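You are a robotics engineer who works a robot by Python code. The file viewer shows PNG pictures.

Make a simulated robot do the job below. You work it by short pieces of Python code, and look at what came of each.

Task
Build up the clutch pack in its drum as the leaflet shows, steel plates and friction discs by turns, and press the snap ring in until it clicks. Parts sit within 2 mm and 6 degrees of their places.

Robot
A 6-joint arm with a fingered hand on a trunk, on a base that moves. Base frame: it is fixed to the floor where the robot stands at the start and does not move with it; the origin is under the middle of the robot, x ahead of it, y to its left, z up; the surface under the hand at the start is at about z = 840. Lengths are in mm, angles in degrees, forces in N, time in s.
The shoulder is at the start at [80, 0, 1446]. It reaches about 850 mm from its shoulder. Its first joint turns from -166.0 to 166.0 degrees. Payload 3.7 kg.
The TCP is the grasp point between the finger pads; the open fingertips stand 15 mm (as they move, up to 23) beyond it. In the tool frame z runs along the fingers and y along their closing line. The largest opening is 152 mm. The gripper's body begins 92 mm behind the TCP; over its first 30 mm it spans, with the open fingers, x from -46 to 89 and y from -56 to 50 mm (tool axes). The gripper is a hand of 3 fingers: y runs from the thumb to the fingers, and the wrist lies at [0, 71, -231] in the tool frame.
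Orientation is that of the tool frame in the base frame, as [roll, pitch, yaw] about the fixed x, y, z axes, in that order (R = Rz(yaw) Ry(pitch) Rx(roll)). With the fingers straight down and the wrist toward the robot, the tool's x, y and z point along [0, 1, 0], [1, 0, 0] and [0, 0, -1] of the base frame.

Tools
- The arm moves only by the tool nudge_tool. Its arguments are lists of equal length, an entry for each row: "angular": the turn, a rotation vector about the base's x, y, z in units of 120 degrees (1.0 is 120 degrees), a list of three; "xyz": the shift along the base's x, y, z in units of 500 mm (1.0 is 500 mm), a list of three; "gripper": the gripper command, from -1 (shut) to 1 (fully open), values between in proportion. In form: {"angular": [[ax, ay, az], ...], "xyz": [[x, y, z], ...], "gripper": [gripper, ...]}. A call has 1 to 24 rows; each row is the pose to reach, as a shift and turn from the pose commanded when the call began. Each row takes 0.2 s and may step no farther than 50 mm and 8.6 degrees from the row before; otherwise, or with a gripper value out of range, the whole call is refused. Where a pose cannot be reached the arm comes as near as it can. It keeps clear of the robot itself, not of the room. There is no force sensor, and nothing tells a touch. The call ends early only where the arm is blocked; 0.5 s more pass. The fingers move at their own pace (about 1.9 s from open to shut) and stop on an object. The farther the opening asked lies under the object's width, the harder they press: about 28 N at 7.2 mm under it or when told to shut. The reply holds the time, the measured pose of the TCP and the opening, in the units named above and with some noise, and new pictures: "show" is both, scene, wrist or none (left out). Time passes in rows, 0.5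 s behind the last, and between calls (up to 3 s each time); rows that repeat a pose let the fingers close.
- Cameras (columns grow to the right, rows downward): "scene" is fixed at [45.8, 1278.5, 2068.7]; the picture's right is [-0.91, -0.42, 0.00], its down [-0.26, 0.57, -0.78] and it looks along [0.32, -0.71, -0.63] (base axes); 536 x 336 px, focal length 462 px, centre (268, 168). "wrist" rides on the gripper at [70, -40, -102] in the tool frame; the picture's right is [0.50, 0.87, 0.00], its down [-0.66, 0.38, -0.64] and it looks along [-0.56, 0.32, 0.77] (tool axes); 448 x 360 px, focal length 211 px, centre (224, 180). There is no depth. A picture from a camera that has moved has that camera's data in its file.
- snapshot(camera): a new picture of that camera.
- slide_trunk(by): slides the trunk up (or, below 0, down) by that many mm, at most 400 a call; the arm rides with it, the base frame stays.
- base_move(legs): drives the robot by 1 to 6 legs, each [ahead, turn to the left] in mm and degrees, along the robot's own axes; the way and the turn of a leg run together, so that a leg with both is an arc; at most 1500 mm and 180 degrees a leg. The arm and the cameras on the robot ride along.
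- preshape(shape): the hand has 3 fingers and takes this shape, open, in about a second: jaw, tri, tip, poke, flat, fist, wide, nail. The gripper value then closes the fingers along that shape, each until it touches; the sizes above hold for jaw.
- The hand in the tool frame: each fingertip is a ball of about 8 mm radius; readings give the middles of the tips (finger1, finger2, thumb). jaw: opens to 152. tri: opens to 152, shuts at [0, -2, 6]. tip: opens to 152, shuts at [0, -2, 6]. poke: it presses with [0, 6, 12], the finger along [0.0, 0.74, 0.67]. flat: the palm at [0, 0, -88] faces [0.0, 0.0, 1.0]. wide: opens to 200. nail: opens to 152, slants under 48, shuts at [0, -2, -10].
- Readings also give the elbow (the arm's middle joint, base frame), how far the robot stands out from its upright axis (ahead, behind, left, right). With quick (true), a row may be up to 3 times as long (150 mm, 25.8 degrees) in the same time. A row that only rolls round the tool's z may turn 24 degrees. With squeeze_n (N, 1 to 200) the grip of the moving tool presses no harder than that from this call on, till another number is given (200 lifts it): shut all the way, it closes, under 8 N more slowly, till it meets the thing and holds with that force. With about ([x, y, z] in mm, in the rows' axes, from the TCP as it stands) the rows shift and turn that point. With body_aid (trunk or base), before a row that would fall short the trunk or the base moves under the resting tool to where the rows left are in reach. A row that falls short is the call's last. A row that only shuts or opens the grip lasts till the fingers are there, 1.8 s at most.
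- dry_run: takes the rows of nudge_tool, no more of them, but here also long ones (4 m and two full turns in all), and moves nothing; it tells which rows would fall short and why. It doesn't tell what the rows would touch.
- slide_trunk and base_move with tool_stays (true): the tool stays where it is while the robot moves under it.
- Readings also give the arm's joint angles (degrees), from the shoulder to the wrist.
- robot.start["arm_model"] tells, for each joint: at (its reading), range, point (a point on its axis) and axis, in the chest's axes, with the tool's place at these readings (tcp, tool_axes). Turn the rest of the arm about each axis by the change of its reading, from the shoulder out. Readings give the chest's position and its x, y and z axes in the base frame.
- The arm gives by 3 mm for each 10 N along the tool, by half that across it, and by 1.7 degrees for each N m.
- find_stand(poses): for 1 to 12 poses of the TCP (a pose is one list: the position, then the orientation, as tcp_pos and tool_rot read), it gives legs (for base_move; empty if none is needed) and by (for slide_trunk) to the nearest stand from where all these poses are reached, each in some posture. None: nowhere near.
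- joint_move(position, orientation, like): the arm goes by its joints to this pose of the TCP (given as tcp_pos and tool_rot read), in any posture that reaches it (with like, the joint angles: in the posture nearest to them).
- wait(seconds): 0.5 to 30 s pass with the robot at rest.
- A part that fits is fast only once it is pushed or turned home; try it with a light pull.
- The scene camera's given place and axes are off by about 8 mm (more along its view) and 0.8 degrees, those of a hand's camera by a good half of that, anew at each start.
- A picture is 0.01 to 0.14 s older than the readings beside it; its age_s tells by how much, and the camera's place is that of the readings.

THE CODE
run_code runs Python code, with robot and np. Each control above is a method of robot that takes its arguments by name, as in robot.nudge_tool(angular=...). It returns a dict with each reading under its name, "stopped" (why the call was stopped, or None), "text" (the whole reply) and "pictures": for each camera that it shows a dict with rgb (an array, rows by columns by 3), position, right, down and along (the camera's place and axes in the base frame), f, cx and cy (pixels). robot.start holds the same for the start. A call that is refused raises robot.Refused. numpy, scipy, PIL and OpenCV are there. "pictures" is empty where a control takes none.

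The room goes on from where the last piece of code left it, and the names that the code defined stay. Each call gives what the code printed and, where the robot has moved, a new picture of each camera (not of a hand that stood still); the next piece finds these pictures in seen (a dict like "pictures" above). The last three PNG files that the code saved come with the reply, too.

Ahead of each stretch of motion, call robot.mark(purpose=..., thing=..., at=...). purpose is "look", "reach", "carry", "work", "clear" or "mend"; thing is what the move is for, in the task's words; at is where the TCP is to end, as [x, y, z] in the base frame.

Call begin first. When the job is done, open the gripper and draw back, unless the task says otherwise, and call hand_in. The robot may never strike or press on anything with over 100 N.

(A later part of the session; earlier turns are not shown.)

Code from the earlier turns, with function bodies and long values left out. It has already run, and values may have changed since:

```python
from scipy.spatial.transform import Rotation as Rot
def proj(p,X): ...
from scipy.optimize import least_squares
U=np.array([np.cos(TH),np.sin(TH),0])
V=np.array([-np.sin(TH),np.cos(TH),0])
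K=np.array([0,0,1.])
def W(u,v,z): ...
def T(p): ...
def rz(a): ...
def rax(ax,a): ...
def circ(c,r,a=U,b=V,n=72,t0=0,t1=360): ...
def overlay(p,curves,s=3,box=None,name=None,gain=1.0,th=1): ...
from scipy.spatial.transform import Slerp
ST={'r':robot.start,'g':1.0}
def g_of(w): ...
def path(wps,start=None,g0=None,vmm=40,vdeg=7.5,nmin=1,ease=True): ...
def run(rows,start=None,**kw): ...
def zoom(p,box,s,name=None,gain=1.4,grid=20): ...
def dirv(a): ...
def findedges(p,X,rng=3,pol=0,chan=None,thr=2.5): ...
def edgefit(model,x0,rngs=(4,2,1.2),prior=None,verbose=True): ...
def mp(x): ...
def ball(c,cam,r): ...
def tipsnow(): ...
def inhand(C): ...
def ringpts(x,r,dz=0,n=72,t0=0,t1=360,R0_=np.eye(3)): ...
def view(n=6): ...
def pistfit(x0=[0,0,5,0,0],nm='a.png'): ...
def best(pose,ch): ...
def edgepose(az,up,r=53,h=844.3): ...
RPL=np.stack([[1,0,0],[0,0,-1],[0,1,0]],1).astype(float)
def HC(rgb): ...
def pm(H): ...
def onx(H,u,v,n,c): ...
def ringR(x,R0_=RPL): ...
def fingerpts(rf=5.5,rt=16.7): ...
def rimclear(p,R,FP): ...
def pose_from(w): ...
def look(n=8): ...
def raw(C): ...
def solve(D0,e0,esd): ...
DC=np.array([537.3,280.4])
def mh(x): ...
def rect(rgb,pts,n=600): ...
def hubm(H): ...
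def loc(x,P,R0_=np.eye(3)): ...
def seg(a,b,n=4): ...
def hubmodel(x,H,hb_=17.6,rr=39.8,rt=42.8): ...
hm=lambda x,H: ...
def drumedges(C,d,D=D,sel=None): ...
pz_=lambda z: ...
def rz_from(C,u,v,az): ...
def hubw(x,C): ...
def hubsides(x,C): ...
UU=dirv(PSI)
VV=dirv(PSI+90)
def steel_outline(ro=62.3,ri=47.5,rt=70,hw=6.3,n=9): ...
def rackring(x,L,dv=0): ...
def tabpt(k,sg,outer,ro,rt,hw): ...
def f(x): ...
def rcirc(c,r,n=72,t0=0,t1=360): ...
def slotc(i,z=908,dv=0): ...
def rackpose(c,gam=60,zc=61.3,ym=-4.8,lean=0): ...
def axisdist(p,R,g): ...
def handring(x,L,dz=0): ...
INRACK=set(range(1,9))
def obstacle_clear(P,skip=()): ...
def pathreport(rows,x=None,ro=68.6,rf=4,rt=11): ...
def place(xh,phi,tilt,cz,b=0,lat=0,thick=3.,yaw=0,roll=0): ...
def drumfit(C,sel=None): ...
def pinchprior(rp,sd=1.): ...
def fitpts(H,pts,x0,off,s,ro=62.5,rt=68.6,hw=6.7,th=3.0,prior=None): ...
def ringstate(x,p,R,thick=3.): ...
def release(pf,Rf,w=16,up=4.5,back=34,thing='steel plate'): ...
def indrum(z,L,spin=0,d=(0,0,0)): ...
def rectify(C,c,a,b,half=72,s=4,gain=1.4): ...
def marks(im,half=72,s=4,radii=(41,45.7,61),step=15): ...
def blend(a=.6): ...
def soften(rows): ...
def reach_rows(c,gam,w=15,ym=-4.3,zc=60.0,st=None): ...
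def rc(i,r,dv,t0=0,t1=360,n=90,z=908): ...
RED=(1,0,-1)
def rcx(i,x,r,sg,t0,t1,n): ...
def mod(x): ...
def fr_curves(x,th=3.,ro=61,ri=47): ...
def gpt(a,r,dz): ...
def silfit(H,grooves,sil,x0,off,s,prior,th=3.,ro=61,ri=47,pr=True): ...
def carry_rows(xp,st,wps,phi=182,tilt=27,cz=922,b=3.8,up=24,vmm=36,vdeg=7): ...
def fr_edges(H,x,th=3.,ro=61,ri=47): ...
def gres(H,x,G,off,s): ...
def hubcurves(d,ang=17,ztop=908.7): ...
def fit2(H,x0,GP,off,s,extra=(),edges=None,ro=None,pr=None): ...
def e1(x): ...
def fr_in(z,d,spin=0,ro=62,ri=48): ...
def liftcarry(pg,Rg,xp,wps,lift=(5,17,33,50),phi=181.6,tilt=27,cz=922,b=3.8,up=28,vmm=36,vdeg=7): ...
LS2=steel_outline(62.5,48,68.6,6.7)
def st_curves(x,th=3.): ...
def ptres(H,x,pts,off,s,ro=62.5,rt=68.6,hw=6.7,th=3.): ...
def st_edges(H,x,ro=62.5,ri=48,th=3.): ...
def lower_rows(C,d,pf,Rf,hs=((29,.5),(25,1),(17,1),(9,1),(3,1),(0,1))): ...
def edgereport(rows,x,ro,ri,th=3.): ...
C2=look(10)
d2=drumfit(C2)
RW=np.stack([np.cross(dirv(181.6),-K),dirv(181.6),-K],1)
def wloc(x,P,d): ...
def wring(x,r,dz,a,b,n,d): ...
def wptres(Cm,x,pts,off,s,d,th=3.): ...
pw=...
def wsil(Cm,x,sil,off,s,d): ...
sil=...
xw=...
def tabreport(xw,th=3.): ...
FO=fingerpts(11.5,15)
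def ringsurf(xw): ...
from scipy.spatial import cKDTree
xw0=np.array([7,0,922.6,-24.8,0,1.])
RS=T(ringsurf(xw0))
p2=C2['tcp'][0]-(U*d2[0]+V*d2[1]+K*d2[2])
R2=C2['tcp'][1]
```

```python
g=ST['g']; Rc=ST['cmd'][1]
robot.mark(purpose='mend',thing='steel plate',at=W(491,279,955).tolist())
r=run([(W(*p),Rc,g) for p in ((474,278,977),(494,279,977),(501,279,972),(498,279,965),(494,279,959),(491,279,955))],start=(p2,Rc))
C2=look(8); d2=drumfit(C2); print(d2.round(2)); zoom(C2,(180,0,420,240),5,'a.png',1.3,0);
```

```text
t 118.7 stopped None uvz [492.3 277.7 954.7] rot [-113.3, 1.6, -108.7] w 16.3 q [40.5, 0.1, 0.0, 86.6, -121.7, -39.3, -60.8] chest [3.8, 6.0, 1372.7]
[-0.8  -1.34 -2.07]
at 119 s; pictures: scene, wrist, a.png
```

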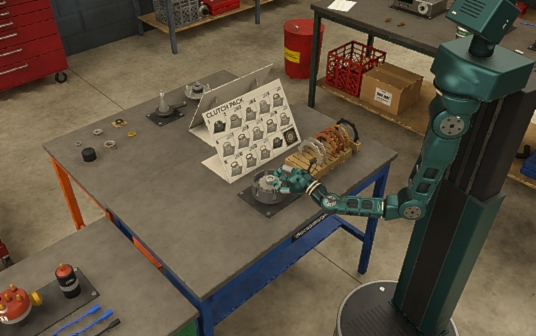

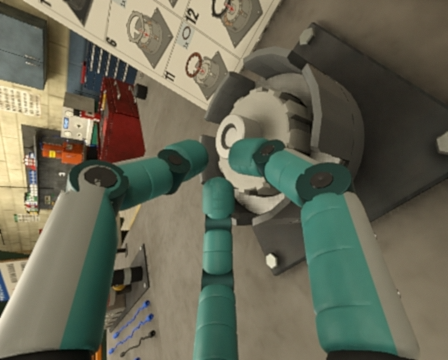

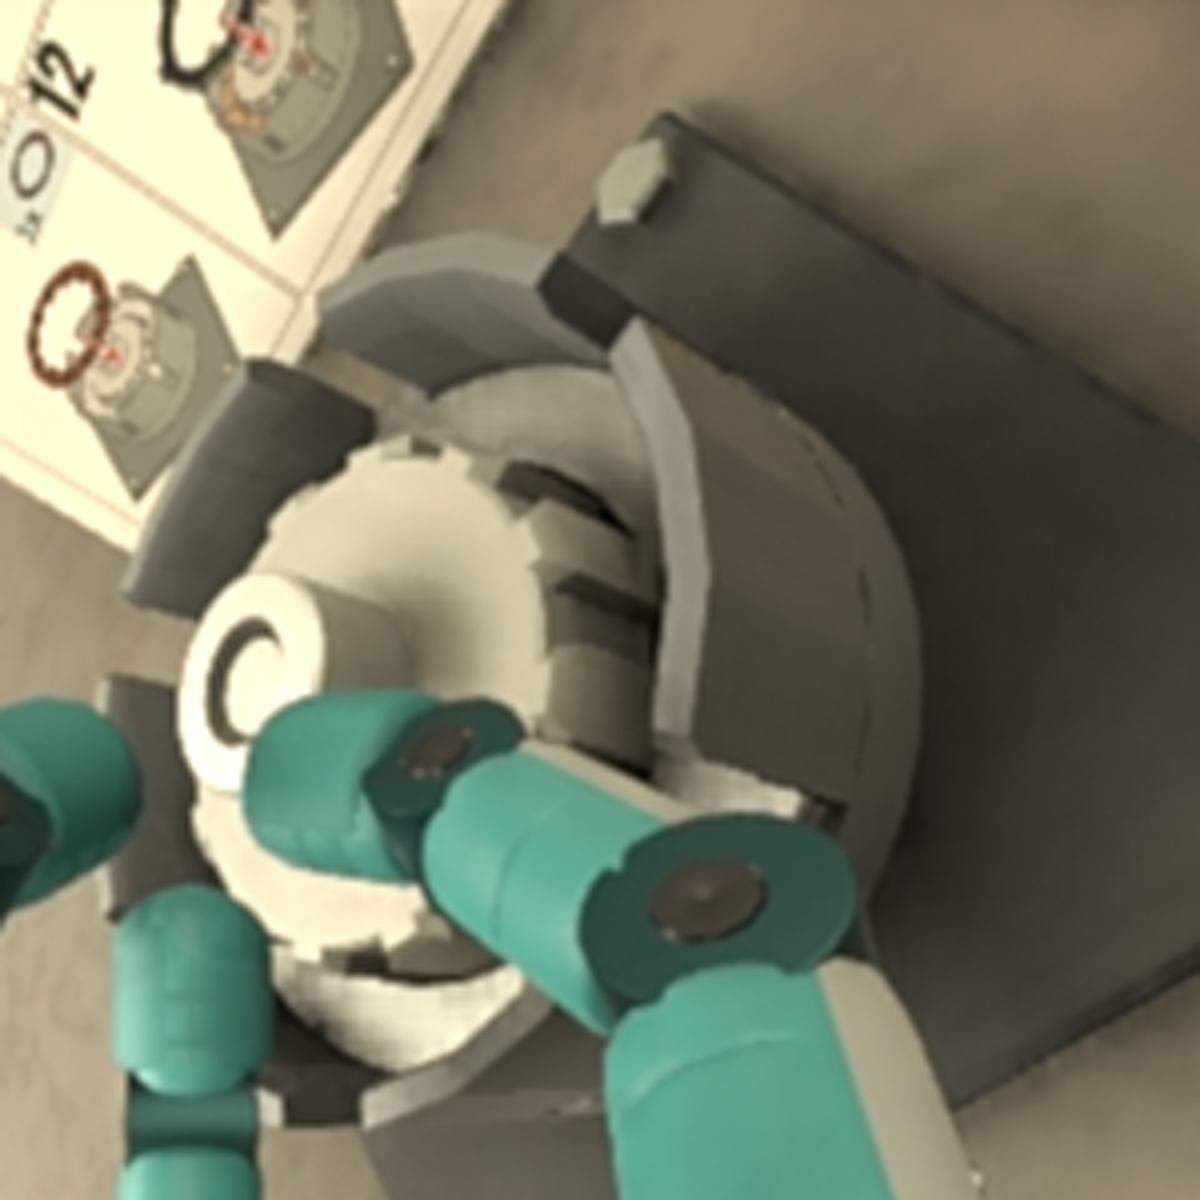

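```python
overlay(C2,[(l,(255,0,255)) for l in indrum(885,LS2,30,d2)]+[m[1] for m in drumedges(C2,d2)],6,(190,40,380,235),'b.png',1.3)
def platefit(Cm,d,z0,arcs,ro=62.5,ri=48):
    def m(x):
        c=W(DC[0]+d[0]+x[0],DC[1]+d[1]+x[1],d[2]+x[2]); return [(Cm,circ(c,ro if o else ri,U,V,int((b-a)/2),a,b)) for o,a,b in arcs]
    return edgefit(m,[0,0,z0],rngs=(3,1.5,1),prior=lambda x:x[:2]/1.)
platefit(C2,d2,885,[(1,285,322),(0,270,295),(0,125,160),(1,100,130)])
st=blend()
def reach2(c,gam,st,w=15,ym=-4.3,zc=60.0,via=None):
    pg,Rg=rackpose(c,gam,zc,ym); zv=Rg[:,2]; pre=pg-zv*22
    p_,R_=st; sl=Slerp([0,1],Rot.from_matrix([R_,Rg])); a=T(p_); b=T(pre-zv*24)
    wp=([(W(*via[0]),sl(via[1]).as_matrix(),g_of(w))] if via else [])+[(W(b[0]-8,a[1]*.4+b[1]*.6,max(a[2],b[2])+12),sl(.62).as_matrix(),g_of(w)),(pre-zv*22+VV*6,sl(.96).as_matrix(),g_of(w)),(pre,Rg,g_of(w))]
    return pg,Rg,soften(path(wp,start=st,vmm=40,vdeg=7.5))
pg,Rg,rows=reach2(slotc(5),67.5,st,zc=60.3,via=((470,255,968),.08)); pathreport(rows,rf=11.5,rt=15)
```

```text
fit [  2.51   1.39 886.7 ] sd [0.2  0.13 0.19] n [19, 13, 17, 11] mad 0.29
[476. 264. 965.] [  40.   -3.   93. -117.  -41.  -63.] 0.0  fingers {'rings': 181, 'box': 130, 'drum': 25}
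[463. 240. 968.] [  41.   -7.   97. -113.  -44.  -60.] 0.0  fingers {'rings': 167, 'box': 119, 'drum': 33}
[456. 215. 968.] [  43.   -9.   99. -110.  -47.  -56.] 0.0  fingers {'rings': 152, 'box': 104, 'drum': 42}
[452. 189. 968.] [  46.  -11.  102. -107.  -48.  -52.] 0.0  fingers {'rings': 133, 'box': 89, 'drum': 54}
[450. 162. 968.] [  50.  -13.  104. -103.  -48.  -49.] 0.0  fingers {'rings': 110, 'box': 76, 'drum': 71}
[450. 134. 967.] [ 55. -14. 106. -99. -47. -46.] 0.0  fingers {'rings': 85, 'box': 67, 'drum': 89}
[450. 106. 967.] [ 60. -15. 108. -94. -44. -44.] 0.0  fingers {'rings': 60, 'box': 64, 'drum': 110}
[450.  77. 966.] [ 66. -15. 110. -87. -42. -43.] 0.0  fingers {'rings': 43, 'box': 64, 'drum': 133}
[450.  46. 964.] [ 73. -16. 111. -79. -38. -45.] 0.0  fingers {'rings': 37, 'box': 63, 'drum': 160}
[451.  13. 960.] [ 81. -15. 111. -69. -35. -49.] 0.0  fingers {'rings': 36, 'box': 60, 'drum': 190}
[454. -19. 955.] [ 89. -13. 111. -57. -32. -55.] 0.0  fingers {'rings': 33, 'box': 54, 'drum': 218}
[461. -45. 947.] [ 94. -11. 108. -46. -33. -60.] 0.0  fingers {'rings': 28, 'box': 44, 'drum': 242}
[476. -47. 941.] [ 93.  -8. 105. -46. -34. -58.] 0.0  fingers {'rings': 14, 'box': 33, 'drum': 241}
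[481. -48. 939.] [ 93.  -7. 104. -45. -35. -57.] 0.0  fingers {'rings': 10, 'box': 29, 'drum': 241}
at 119 s; pictures: b.png
```

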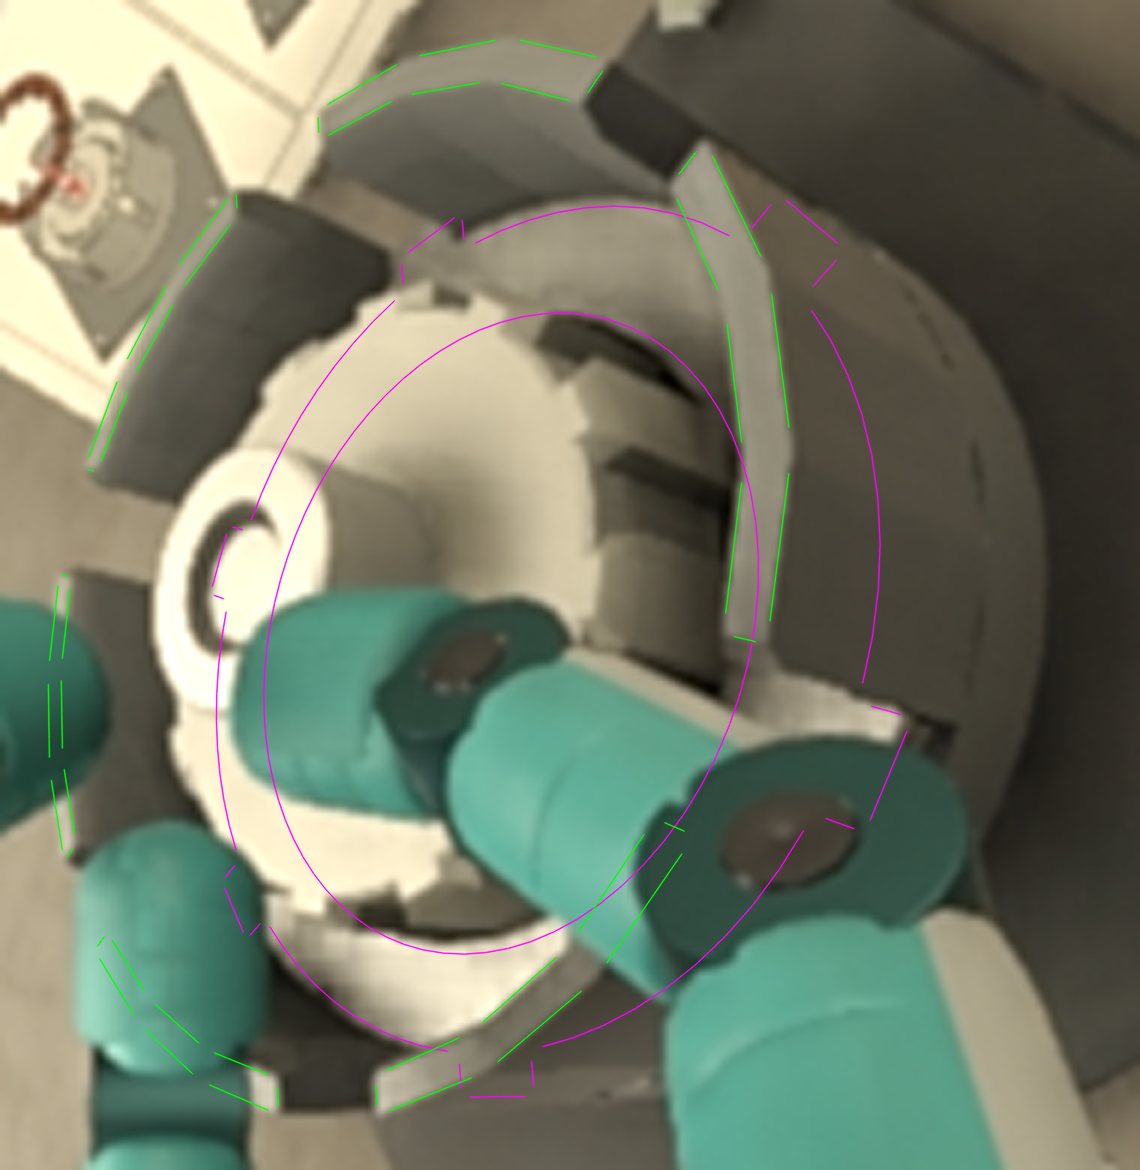

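```python
robot.mark(purpose='reach',thing='friction disc',at=pg.tolist()); r=run(rows,start=st)
C=look(8); print(T(C['tcp'][0]),T(rows[-1][0]))
cv=[]
for i in (5,6,7):
    for dv in (-1.5,1.5): cv.append((rc(i,62,dv),(0,255,0)))
    for a in np.arange(-7.5,120,30):
        c=slotc(i); e=-UU*np.cos(np.radians(a))+K*np.sin(np.radians(a))
        cv.append((seg(c+e*62-VV*2,c+e*62+VV*2,2),(0,255,255)))
overlay(C,cv,5,(20,0,290,200),'a.png',1.3); zoom(C,(20,0,290,200),5,'b.png',1.3,0);
```

```text
t 122.0 stopped None uvz [480.4 -47.8 937.5] rot [179.7, 67.7, 159.1] w 16.0 q [93.2, -7.1, 0.0, 103.9, -46.0, -34.4, -56.4] chest [3.8, 5.9, 1372.7]
[480.76547324 -47.94811223 938.68524509] [480.56254225 -48.46622353 939.49484648]
at 122 s; pictures: scene, wrist, a.png, b.png
```

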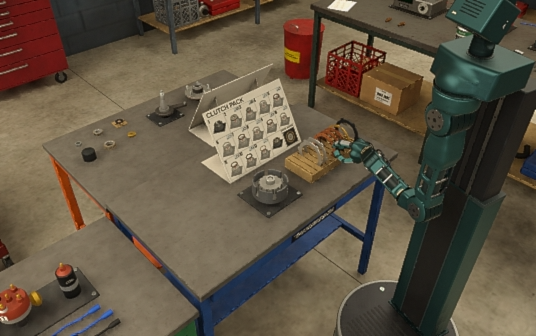

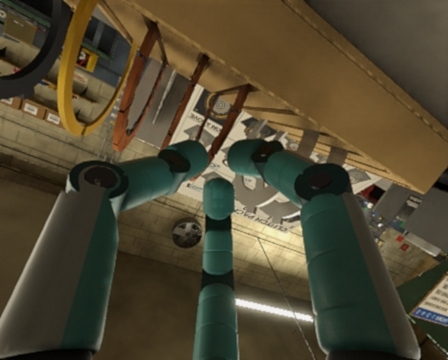

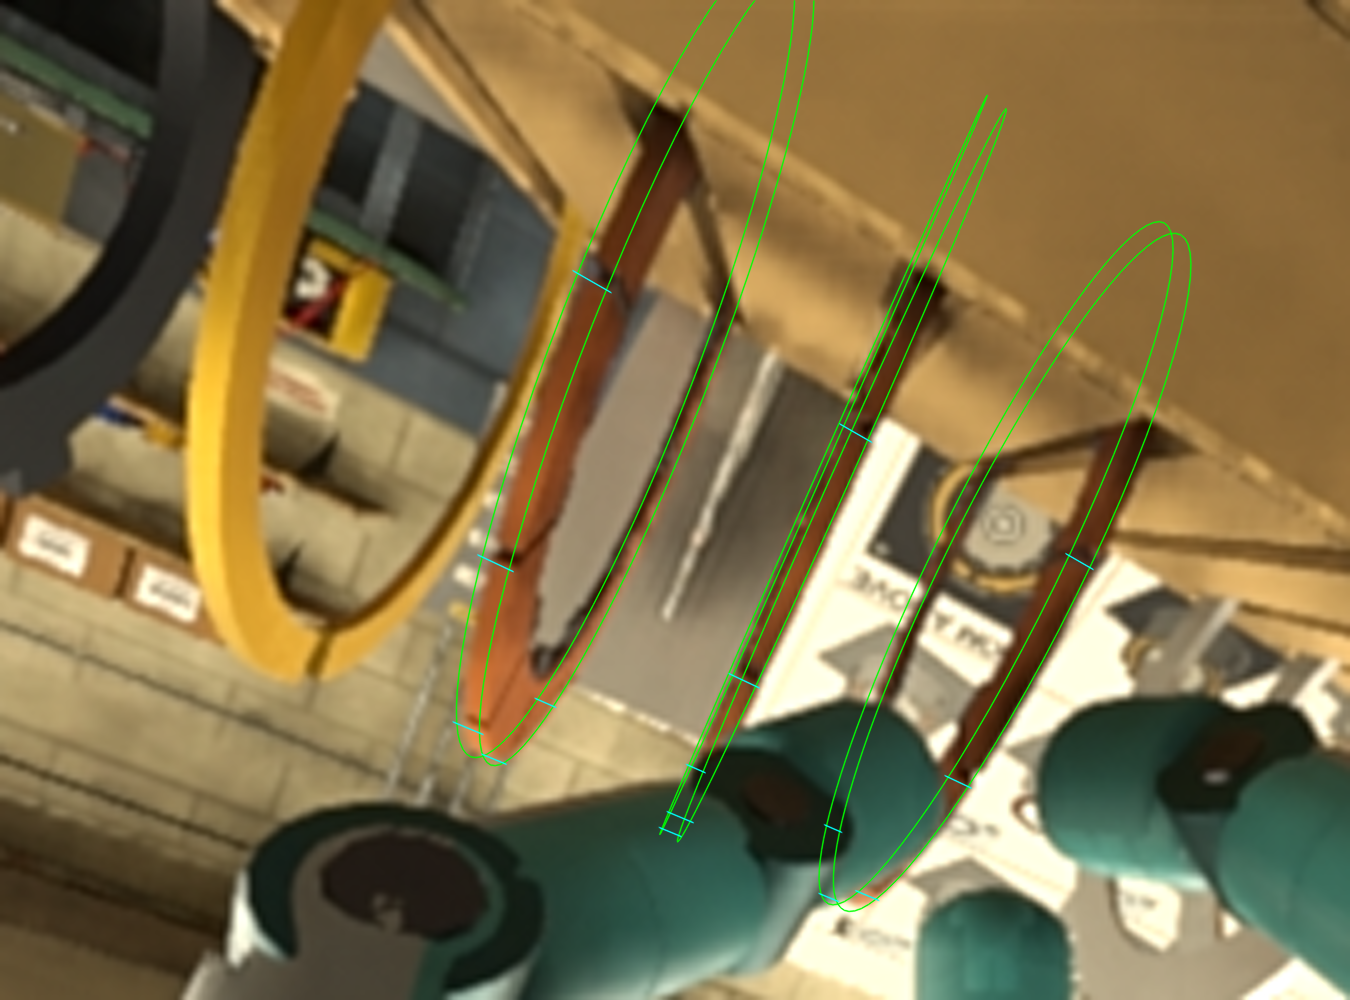

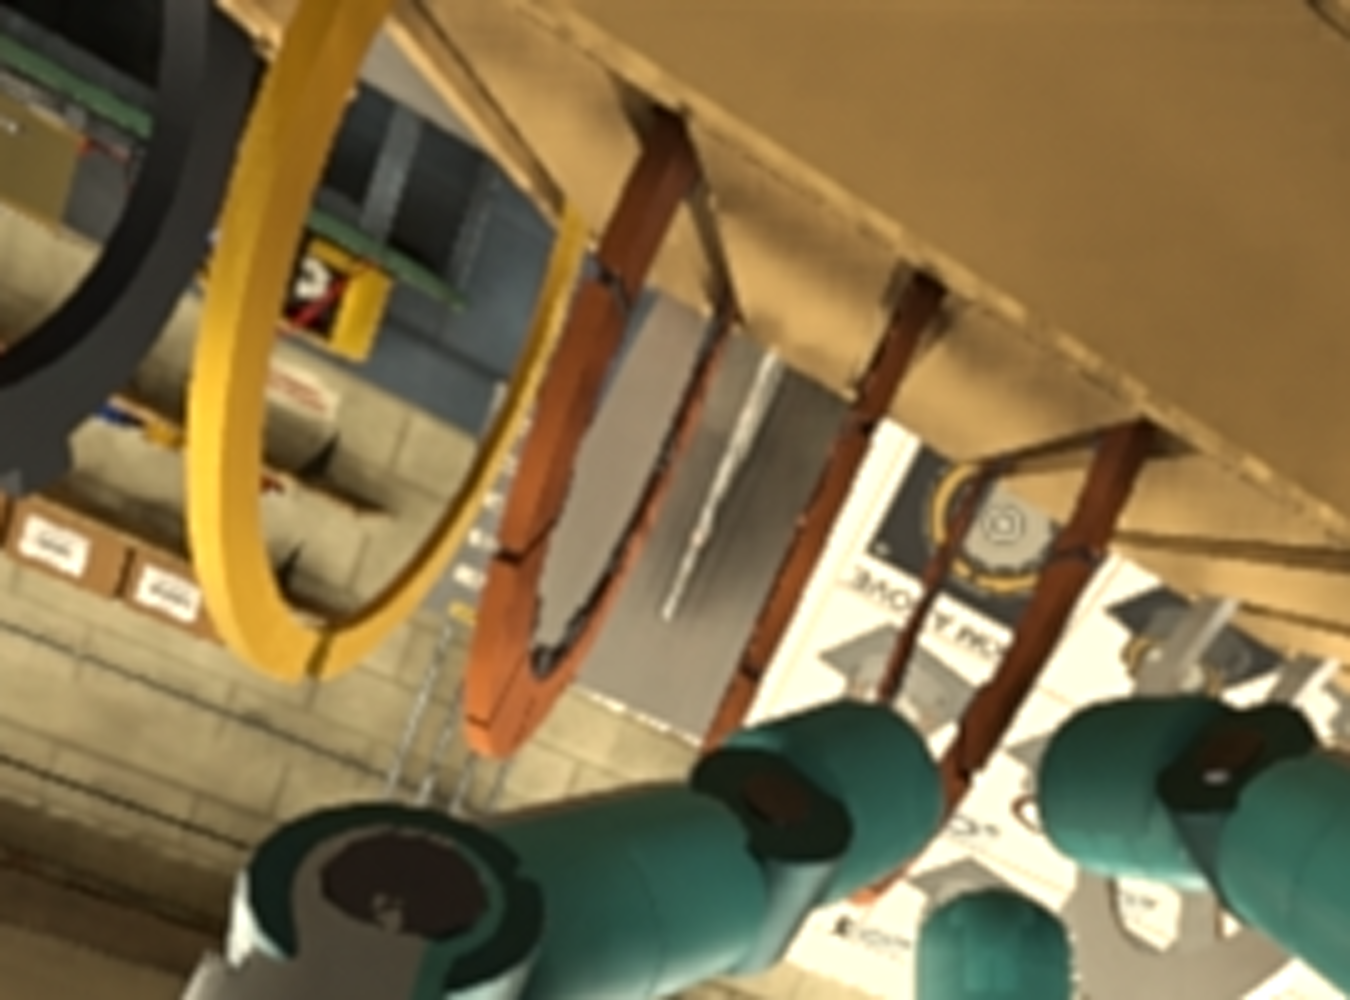

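```python
Csnap=C; INRACK.discard(5)
xfp=np.array([7,-3,59.3,-4,1,6.5])
pf,Rf,rows2=liftcarry(pg,Rg,xfp,[((494,-41,1036),.08),((483,-14,1062),.35),((478,70,1054),.68),((483,215,1008),.95)],lift=(5,17,35,58),phi=182,tilt=23,cz=924,b=3.5,up=29)
pathreport(rows2,xfp,ro=62)
print([round(obstacle_clear(p+ringpts([12,0,58,-8,0,12],62,1.5,R0_=RPL)@R.T)['rings']) for p,R,g in rows2])
print([round(obstacle_clear(p+ringpts([12,4.5,57.3,-12.5,0,12.4],62,1.5,R0_=RPL)@R.T)['drum']) for p,R,g in rows2])
```

```text
[501. -48. 936.] [ 92.  -4. 100. -48. -35. -55.] 0.0  ring {'rings': 26, 'box': 0, 'drum': 257} fingers {'rings': 0, 'box': 23, 'drum': 238}
[501. -48. 948.] [ 92.  -4. 103. -45. -37. -58.] 0.0  ring {'rings': 27, 'box': 0, 'drum': 257} fingers {'rings': 5, 'box': 35, 'drum': 238}
[501. -48. 966.] [ 92.  -4. 106. -42. -40. -62.] 0.0  ring {'rings': 27, 'box': 0, 'drum': 257} fingers {'rings': 13, 'box': 53, 'drum': 239}
[501. -48. 989.] [ 92.  -3. 111. -38. -44. -67.] 0.0  ring {'rings': 27, 'box': 14, 'drum': 257} fingers {'rings': 27, 'box': 76, 'drum': 243}
[ 497.  -45. 1015.] [ 92.  -3. 116. -36. -45. -73.] 0.0  ring {'rings': 28, 'box': 40, 'drum': 257} fingers {'rings': 49, 'box': 102, 'drum': 249}
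[ 493.  -39. 1040.] [ 91.  -4. 120. -36. -44. -78.] 0.0  ring {'rings': 28, 'box': 66, 'drum': 258} fingers {'rings': 69, 'box': 126, 'drum': 255}
[ 490.  -32. 1051.] [ 91.  -5. 122. -37. -40. -83.] 0.0  ring {'rings': 28, 'box': 80, 'drum': 257} fingers {'rings': 76, 'box': 137, 'drum': 256}
[ 487.  -25. 1059.] [ 91.  -6. 123. -38. -35. -87.] 0.0  ring {'rings': 31, 'box': 90, 'drum': 253} fingers {'rings': 82, 'box': 144, 'drum': 256}
[ 484.  -15. 1062.] [ 90.  -8. 123. -40. -29. -89.] 0.0  ring {'rings': 35, 'box': 97, 'drum': 244} fingers {'rings': 84, 'box': 147, 'drum': 252}
[ 480.   -2. 1062.] [ 89. -10. 122. -45. -23. -90.] 0.0  ring {'rings': 31, 'box': 101, 'drum': 229} fingers {'rings': 83, 'box': 147, 'drum': 239}
[ 479.   16. 1060.] [ 87. -11. 122. -54. -18. -86.] 0.0  ring {'rings': 22, 'box': 105, 'drum': 210} fingers {'rings': 82, 'box': 146, 'drum': 223}
[ 478.   38. 1058.] [ 84. -12. 120. -68. -15. -78.] 0.0  ring {'rings': 16, 'box': 108, 'drum': 187} fingers {'rings': 80, 'box': 144, 'drum': 204}
[ 478.   63. 1055.] [ 80. -13. 119. -86. -13. -65.] 0.0  ring {'rings': 19, 'box': 110, 'drum': 164} fingers {'rings': 79, 'box': 142, 'drum': 184}
[ 478.   90. 1050.] [  75.  -13.  118. -103.  -14.  -54.] 0.0  ring {'rings': 19, 'box': 111, 'drum': 139} fingers {'rings': 82, 'box': 138, 'drum': 162}
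[ 479.  124. 1041.] [  68.  -13.  115. -115.  -17.  -48.] 0.0  ring {'rings': 34, 'box': 106, 'drum': 110} fingers {'rings': 92, 'box': 129, 'drum': 134}
[ 481.  162. 1029.] [  62.  -11.  110. -122.  -22.  -47.] 0.0  ring {'rings': 64, 'box': 99, 'drum': 82} fingers {'rings': 111, 'box': 122, 'drum': 106}
[ 483.  199. 1015.] [  55.   -9.  105. -127.  -25.  -47.] 0.0  ring {'rings': 98, 'box': 100, 'drum': 58} fingers {'rings': 131, 'box': 121, 'drum': 82}
[ 483.  232. 1000.] [  50.   -7.  100. -130.  -30.  -48.] 0.0  ring {'rings': 130, 'box': 107, 'drum': 40} fingers {'rings': 154, 'box': 126, 'drum': 62}
[484. 264. 981.] [  45.   -4.   93. -131.  -35.  -49.] 0.0  ring {'rings': 162, 'box': 118, 'drum': 21} fingers {'rings': 179, 'box': 135, 'drum': 41}
[484. 275. 974.] [  43.   -3.   90. -132.  -37.  -49.] 0.0  ring {'rings': 174, 'box': 124, 'drum': 14} fingers {'rings': 188, 'box': 140, 'drum': 33}
[484. 279. 971.] [  42.   -3.   89. -132.  -38.  -49.] 0.0  ring {'rings': 177, 'box': 126, 'drum': 11} fingers {'rings': 192, 'box': 142, 'drum': 31}
[25, 26, 28, 29, 30, 31, 31, 32, 31, 24, 15, 8, 12, 11, 28, 59, 93, 126, 157, 169, 172]
[241, 241, 241, 241, 241, 241, 240, 236, 229, 216, 197, 176, 153, 128, 98, 68, 43, 24, 6, 0, 0]
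at 122 s; pictures: none, as the robot has not moved
```

```python
st=blend(.7); st=(st[0]-VV*.4+K*.6,st[1]); zv=Rg[:,2]; g=g_of(15)
robot.mark(purpose='reach',thing='friction disc',at=pg.tolist())
r=run([(pg-zv*d_,Rg,g) for d_ in (13,5,0)]+[(pg,Rg,-1)]*2,start=st)
if 2.5<r['gripper_width']<6.5:
    robot.mark(purpose='carry',thing='friction disc',at=pf.tolist()); r=run(rows2,start=ST['cmd'])
C=look(10); H=HC(C['rgb']); d=drumfit(C); print(d.round(2))
overlay(H,fr_curves(xfp,ro=62,ri=48),6,(170,10,330,220),'b.png',1.3); zoom(C,(170,10,330,220),6,'a.png',1.3,0);
```

```text
t 124.2 stopped None uvz [501.5 -47.4 929.9] rot [180.0, 67.6, 159.3] w 5.7 q [91.9, -3.8, 0.0, 98.8, -49.3, -34.1, -52.7] chest [4.0, 5.9, 1372.7]
t 128.9 stopped None uvz [484.7 279.4 970.3] rot [-108.6, 3.4, -104.6] w 5.7 q [42.2, -2.4, 0.0, 88.6, -132.6, -38.1, -48.4] chest [4.1, 6.0, 1372.7]
[ 1.02 -0.53 -1.54]
at 129 s; pictures: scene, wrist, b.png, a.png
```

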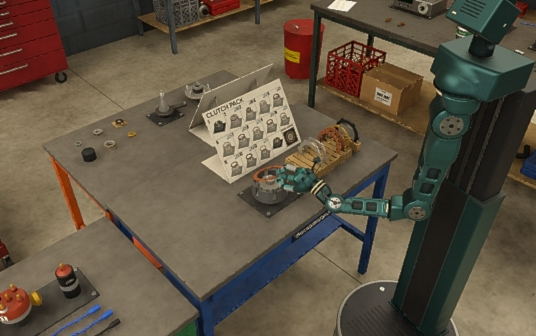

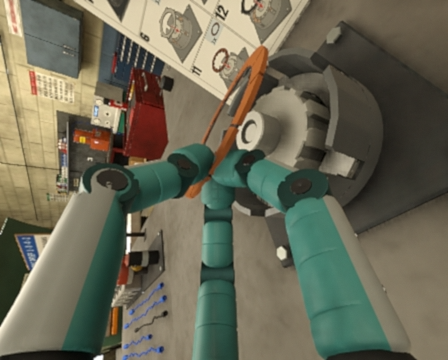

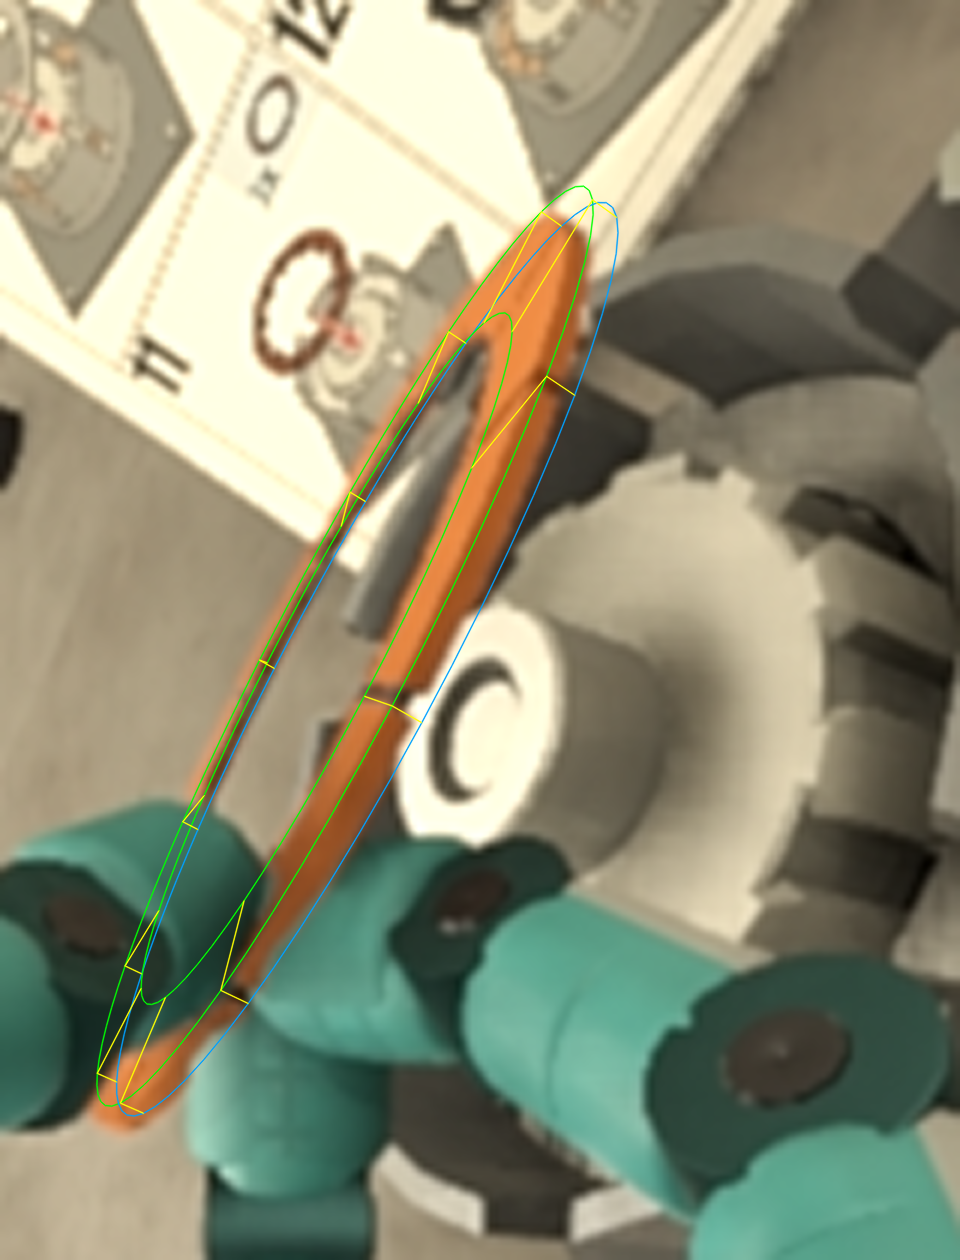

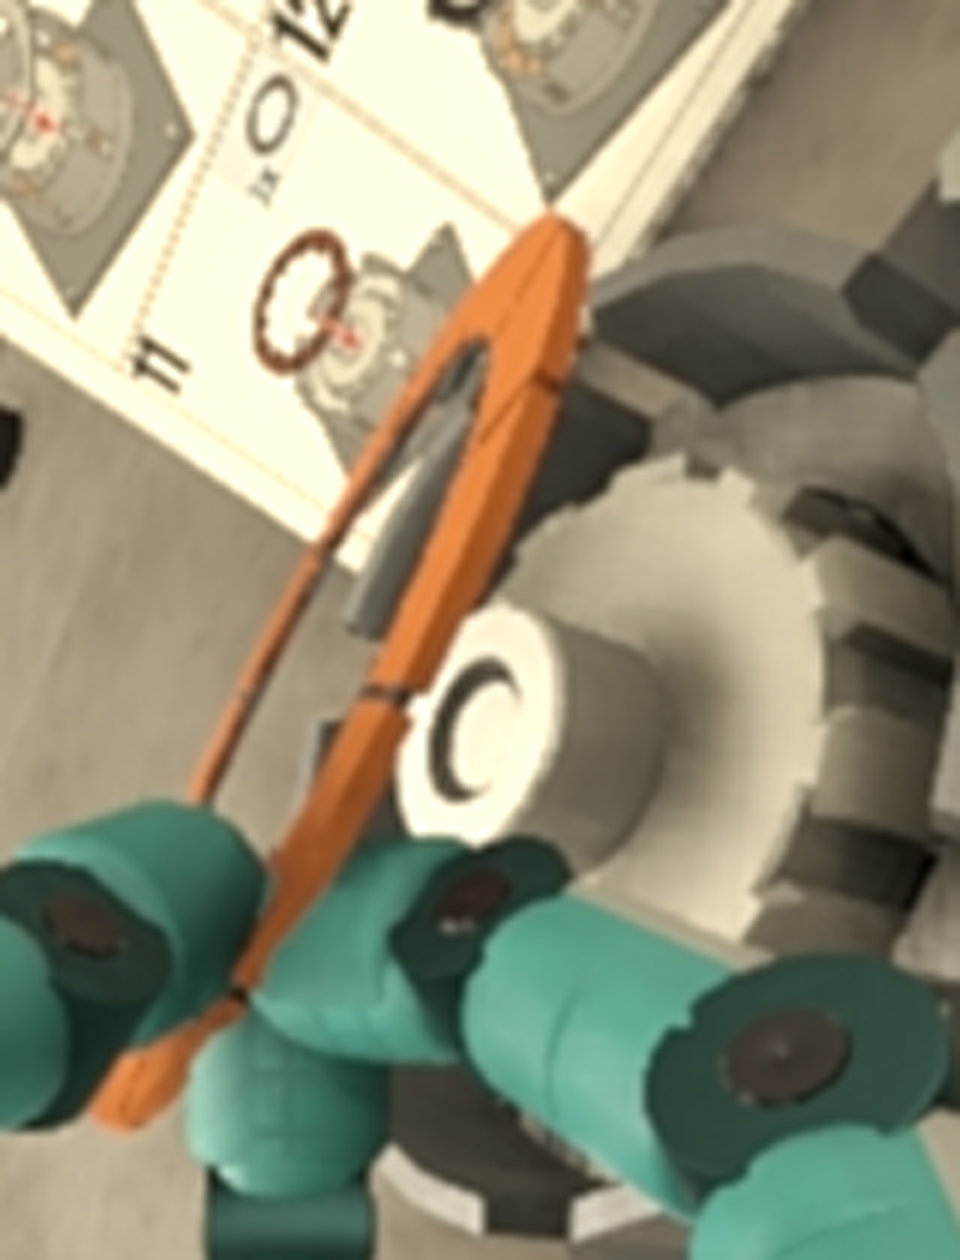

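```python
def frfit(H,GP,sil,x0,ro=62,ri=48,rp=55.8,th=3.,off=(170,10),s=6):
    G=[(a,ro if r_ is None else r_,dz,px,py) for a,r_,dz,px,py in GP]
    x=silfit(H,G,[(ro if o else ri,dz,a,b,px,py) for o,dz,a,b,px,py in sil],x0,off,s,pinchprior(rp,1.),pr=False)
    def e(x):
        P=lambda r,dz,a,b,n: ringpts(x,r,dz,n,a,b,R0_=RPL)
        return [(H,P(ro,0,-115,-5,40),0,RED),(H,P(ro,th,3,55,30),0,RED),(H,P(ro,th,63,70,5),0,RED),(H,P(ri,0,15,65,25),0,RED),(H,P(ro,th,100,150,14),0,RED)]
    x=edgefit(e,x,rngs=(2,1.2),prior=lambda x:np.r_[gres(H,x,G,off,s)/.35,pinchprior(rp,1.)(x)]); print(gres(H,x,G,off,s).round(1)); return x
GP=[(90,None,1.5,238,995),(60,None,1.5,398,694),(30,None,1.5,547,385),(0,None,1.2,568,226)]
sil=[(1,0,-60,30,548,212),(1,0,-90,0,470,290),(1,0,-120,-30,350,480),(1,0,-130,-60,240,685),(1,3,0,60,586,260),(1,3,20,70,495,570),(1,3,90,170,128,1131)]
for ro in (61.5,62.5,62): xf=frfit(H,GP,sil,[2,-4,60,-2,0,2],ro=ro,ri=ro-14)
overlay(H,fr_curves(xf,ro=62,ri=48),6,(170,10,330,220),'b.png',1.3)
ringstate(xf,C['tcp'][0]-(U*d[0]+V*d[1]+K*d[2]),C['tcp'][1])
```

```text
fit [ 3.76 -3.9  58.46 -3.29  0.86  2.11] sd [0.14 0.09 0.24 0.05 0.08 0.29] n [41, 31, 6, 26, 9] mad 0.16
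[ 0.4 -0.7  2.1  0.6 -0.  -0.   0.6  0.8]
fit [ 2.7  -3.4  60.82 -3.31  0.85  2.15] sd [0.13 0.09 0.26 0.05 0.08 0.26] n [41, 31, 6, 26, 9] mad 0.17
[ 0.2 -0.6  1.9  0.7 -0.1 -0.   0.6  0.8]
fit [ 3.23 -3.64 59.68 -3.29  0.85  2.13] sd [0.13 0.09 0.25 0.05 0.08 0.28] n [41, 31, 6, 26, 9] mad 0.17
[ 0.3 -0.7  2.   0.7 -0.1 -0.   0.6  0.8]
centre [  3.2   5.2 954.6] tilt 22.1 toward 1.3 y az 186.7
at 129 s; pictures: b.png
```

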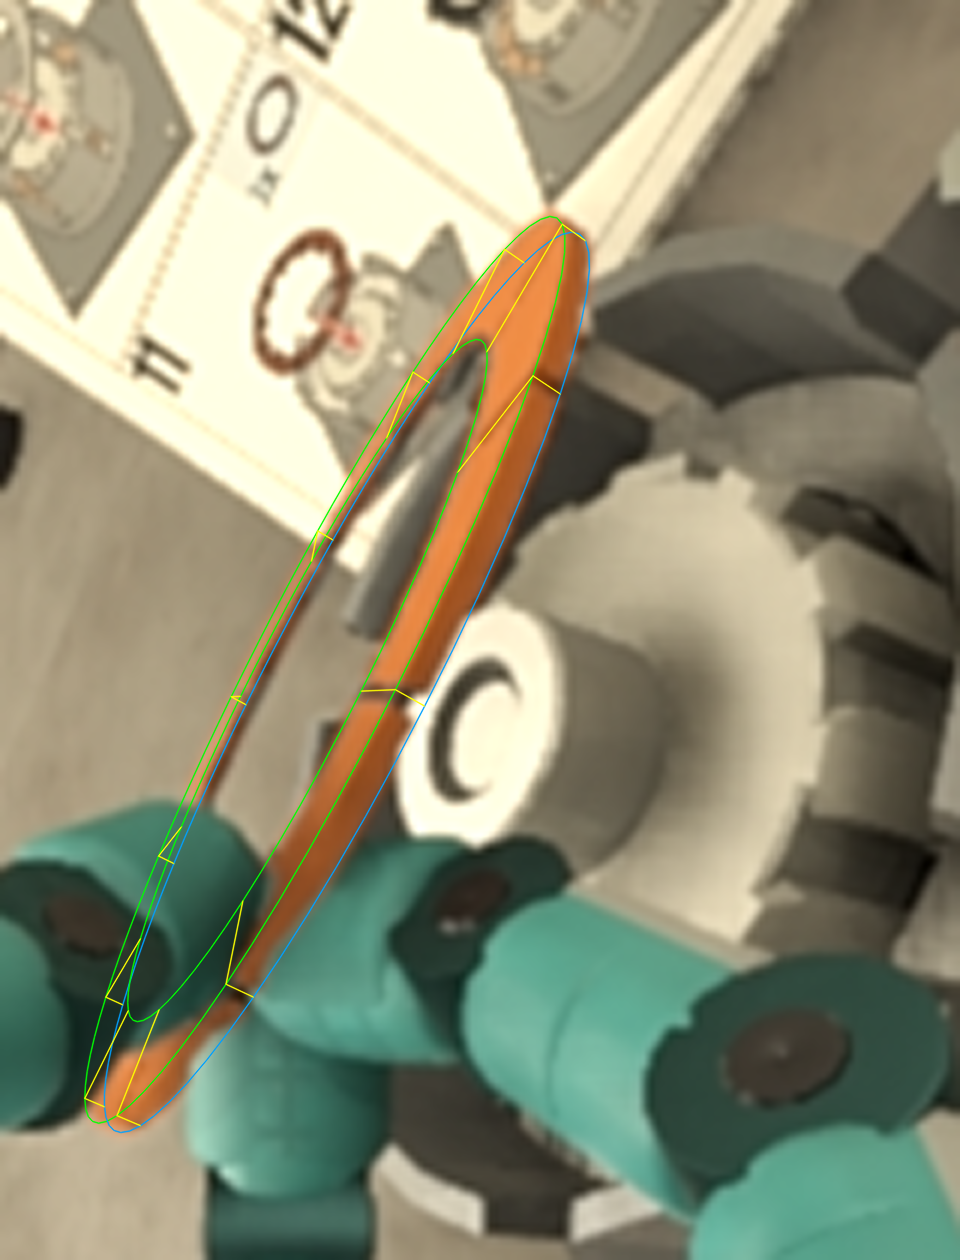

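```python
pf,Rf=place(xf,182,26,921.6,4.6); st,rows=lower_rows(C,d,pf,Rf,((28,.6),(24,1),(16,1),(8,1),(3,1),(0,1))); edgereport(rows,xf,62,43,2.3)
robot.mark(purpose='carry',thing='friction disc',at=pf.tolist()); r=run(rows,start=st)
C1=look(6); H1=HC(C1['rgb']); d1=drumfit(C1); p1=C1['tcp'][0]-(U*d1[0]+V*d1[1]+K*d1[2]); print(d1.round(2),T(p1-pf).round(1)); ringstate(xf,p1,C1['tcp'][1])
overlay(H1,fr_curves(xf,ro=62,ri=48),5,(170,10,370,220),'b.png',1.3);
```

```text
h0 29.1 dxy [-2.4  0.6  0. ] turn 5.9
[485.1 279.9 970.7] outer max r below rim None inner min r below hub top None finger 31.3
[486.  279.7 966.7] outer max r below rim 61.1 inner min r below hub top None finger 27.9
[486.  279.7 958.7] outer max r below rim 62.6 inner min r below hub top None finger 19.9
[486.  279.7 950.7] outer max r below rim 63.1 inner min r below hub top None finger 11.9
[486.  279.7 945.7] outer max r below rim 63.1 inner min r below hub top 42.9 finger 6.9
[486.  279.7 942.7] outer max r below rim 63.1 inner min r below hub top 42.9 finger 3.9
t 130.4 stopped None uvz [487.2 278.2 941.9] rot [-112.9, 1.5, -108.7] w 5.6 q [39.8, -0.1, 0.0, 83.4, -125.1, -41.8, -56.7] chest [4.1, 6.0, 1372.7]
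[-0.14 -1.52 -0.76] [0.6 0.  0.1]
centre [5.100e+00 1.000e-01 9.215e+02] tilt 26.2 toward 2.4 y az 181.9
at 130 s; pictures: scene, wrist, b.png
```

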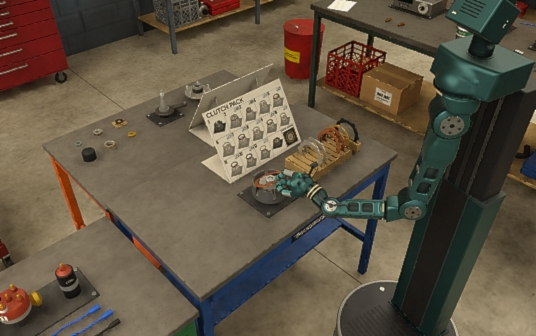

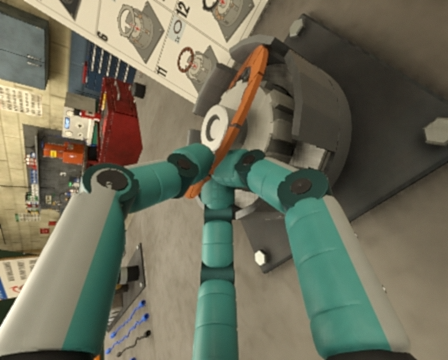

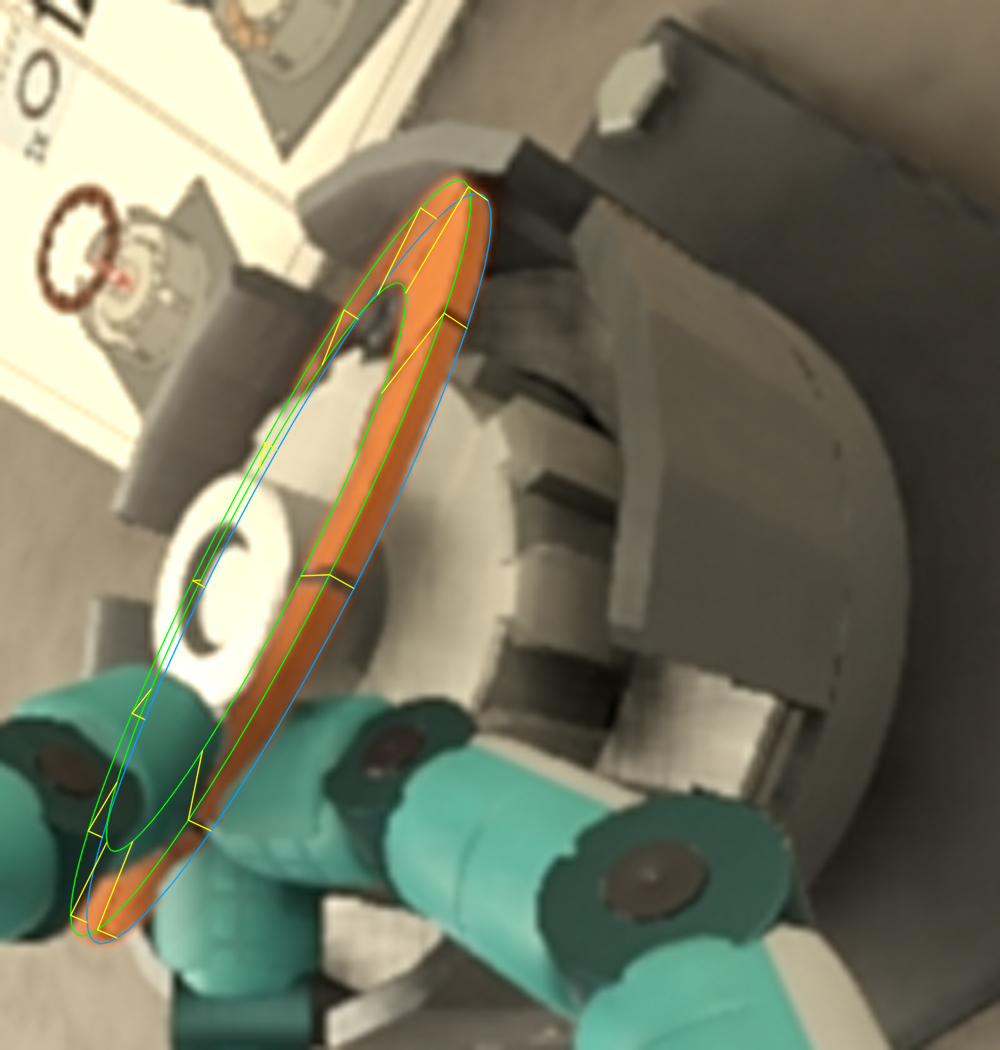

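```python
r=release(pf,Rf,thing='friction disc')
C2=look(10); d2=drumfit(C2); print(d2.round(2)); zoom(C2,(190,20,370,220),6,'a.png',1.3,0)
overlay(C2,fr_in(889,d2)+[(l,(255,0,255)) for l in indrum(886,LS2,30,d2)],8,(240,35,360,165),'b.png',1.5);
```

```text
t 131.9 stopped None uvz [460.5 275.4 968.5] rot [-113.0, 1.4, -108.7] w 16.5 q [37.0, -4.7, 0.0, 94.3, -117.0, -40.9, -67.2] chest [3.8, 5.9, 1372.7]
[ 0.15 -1.58 -1.42]
at 132 s; pictures: scene, wrist, a.png, b.png
```

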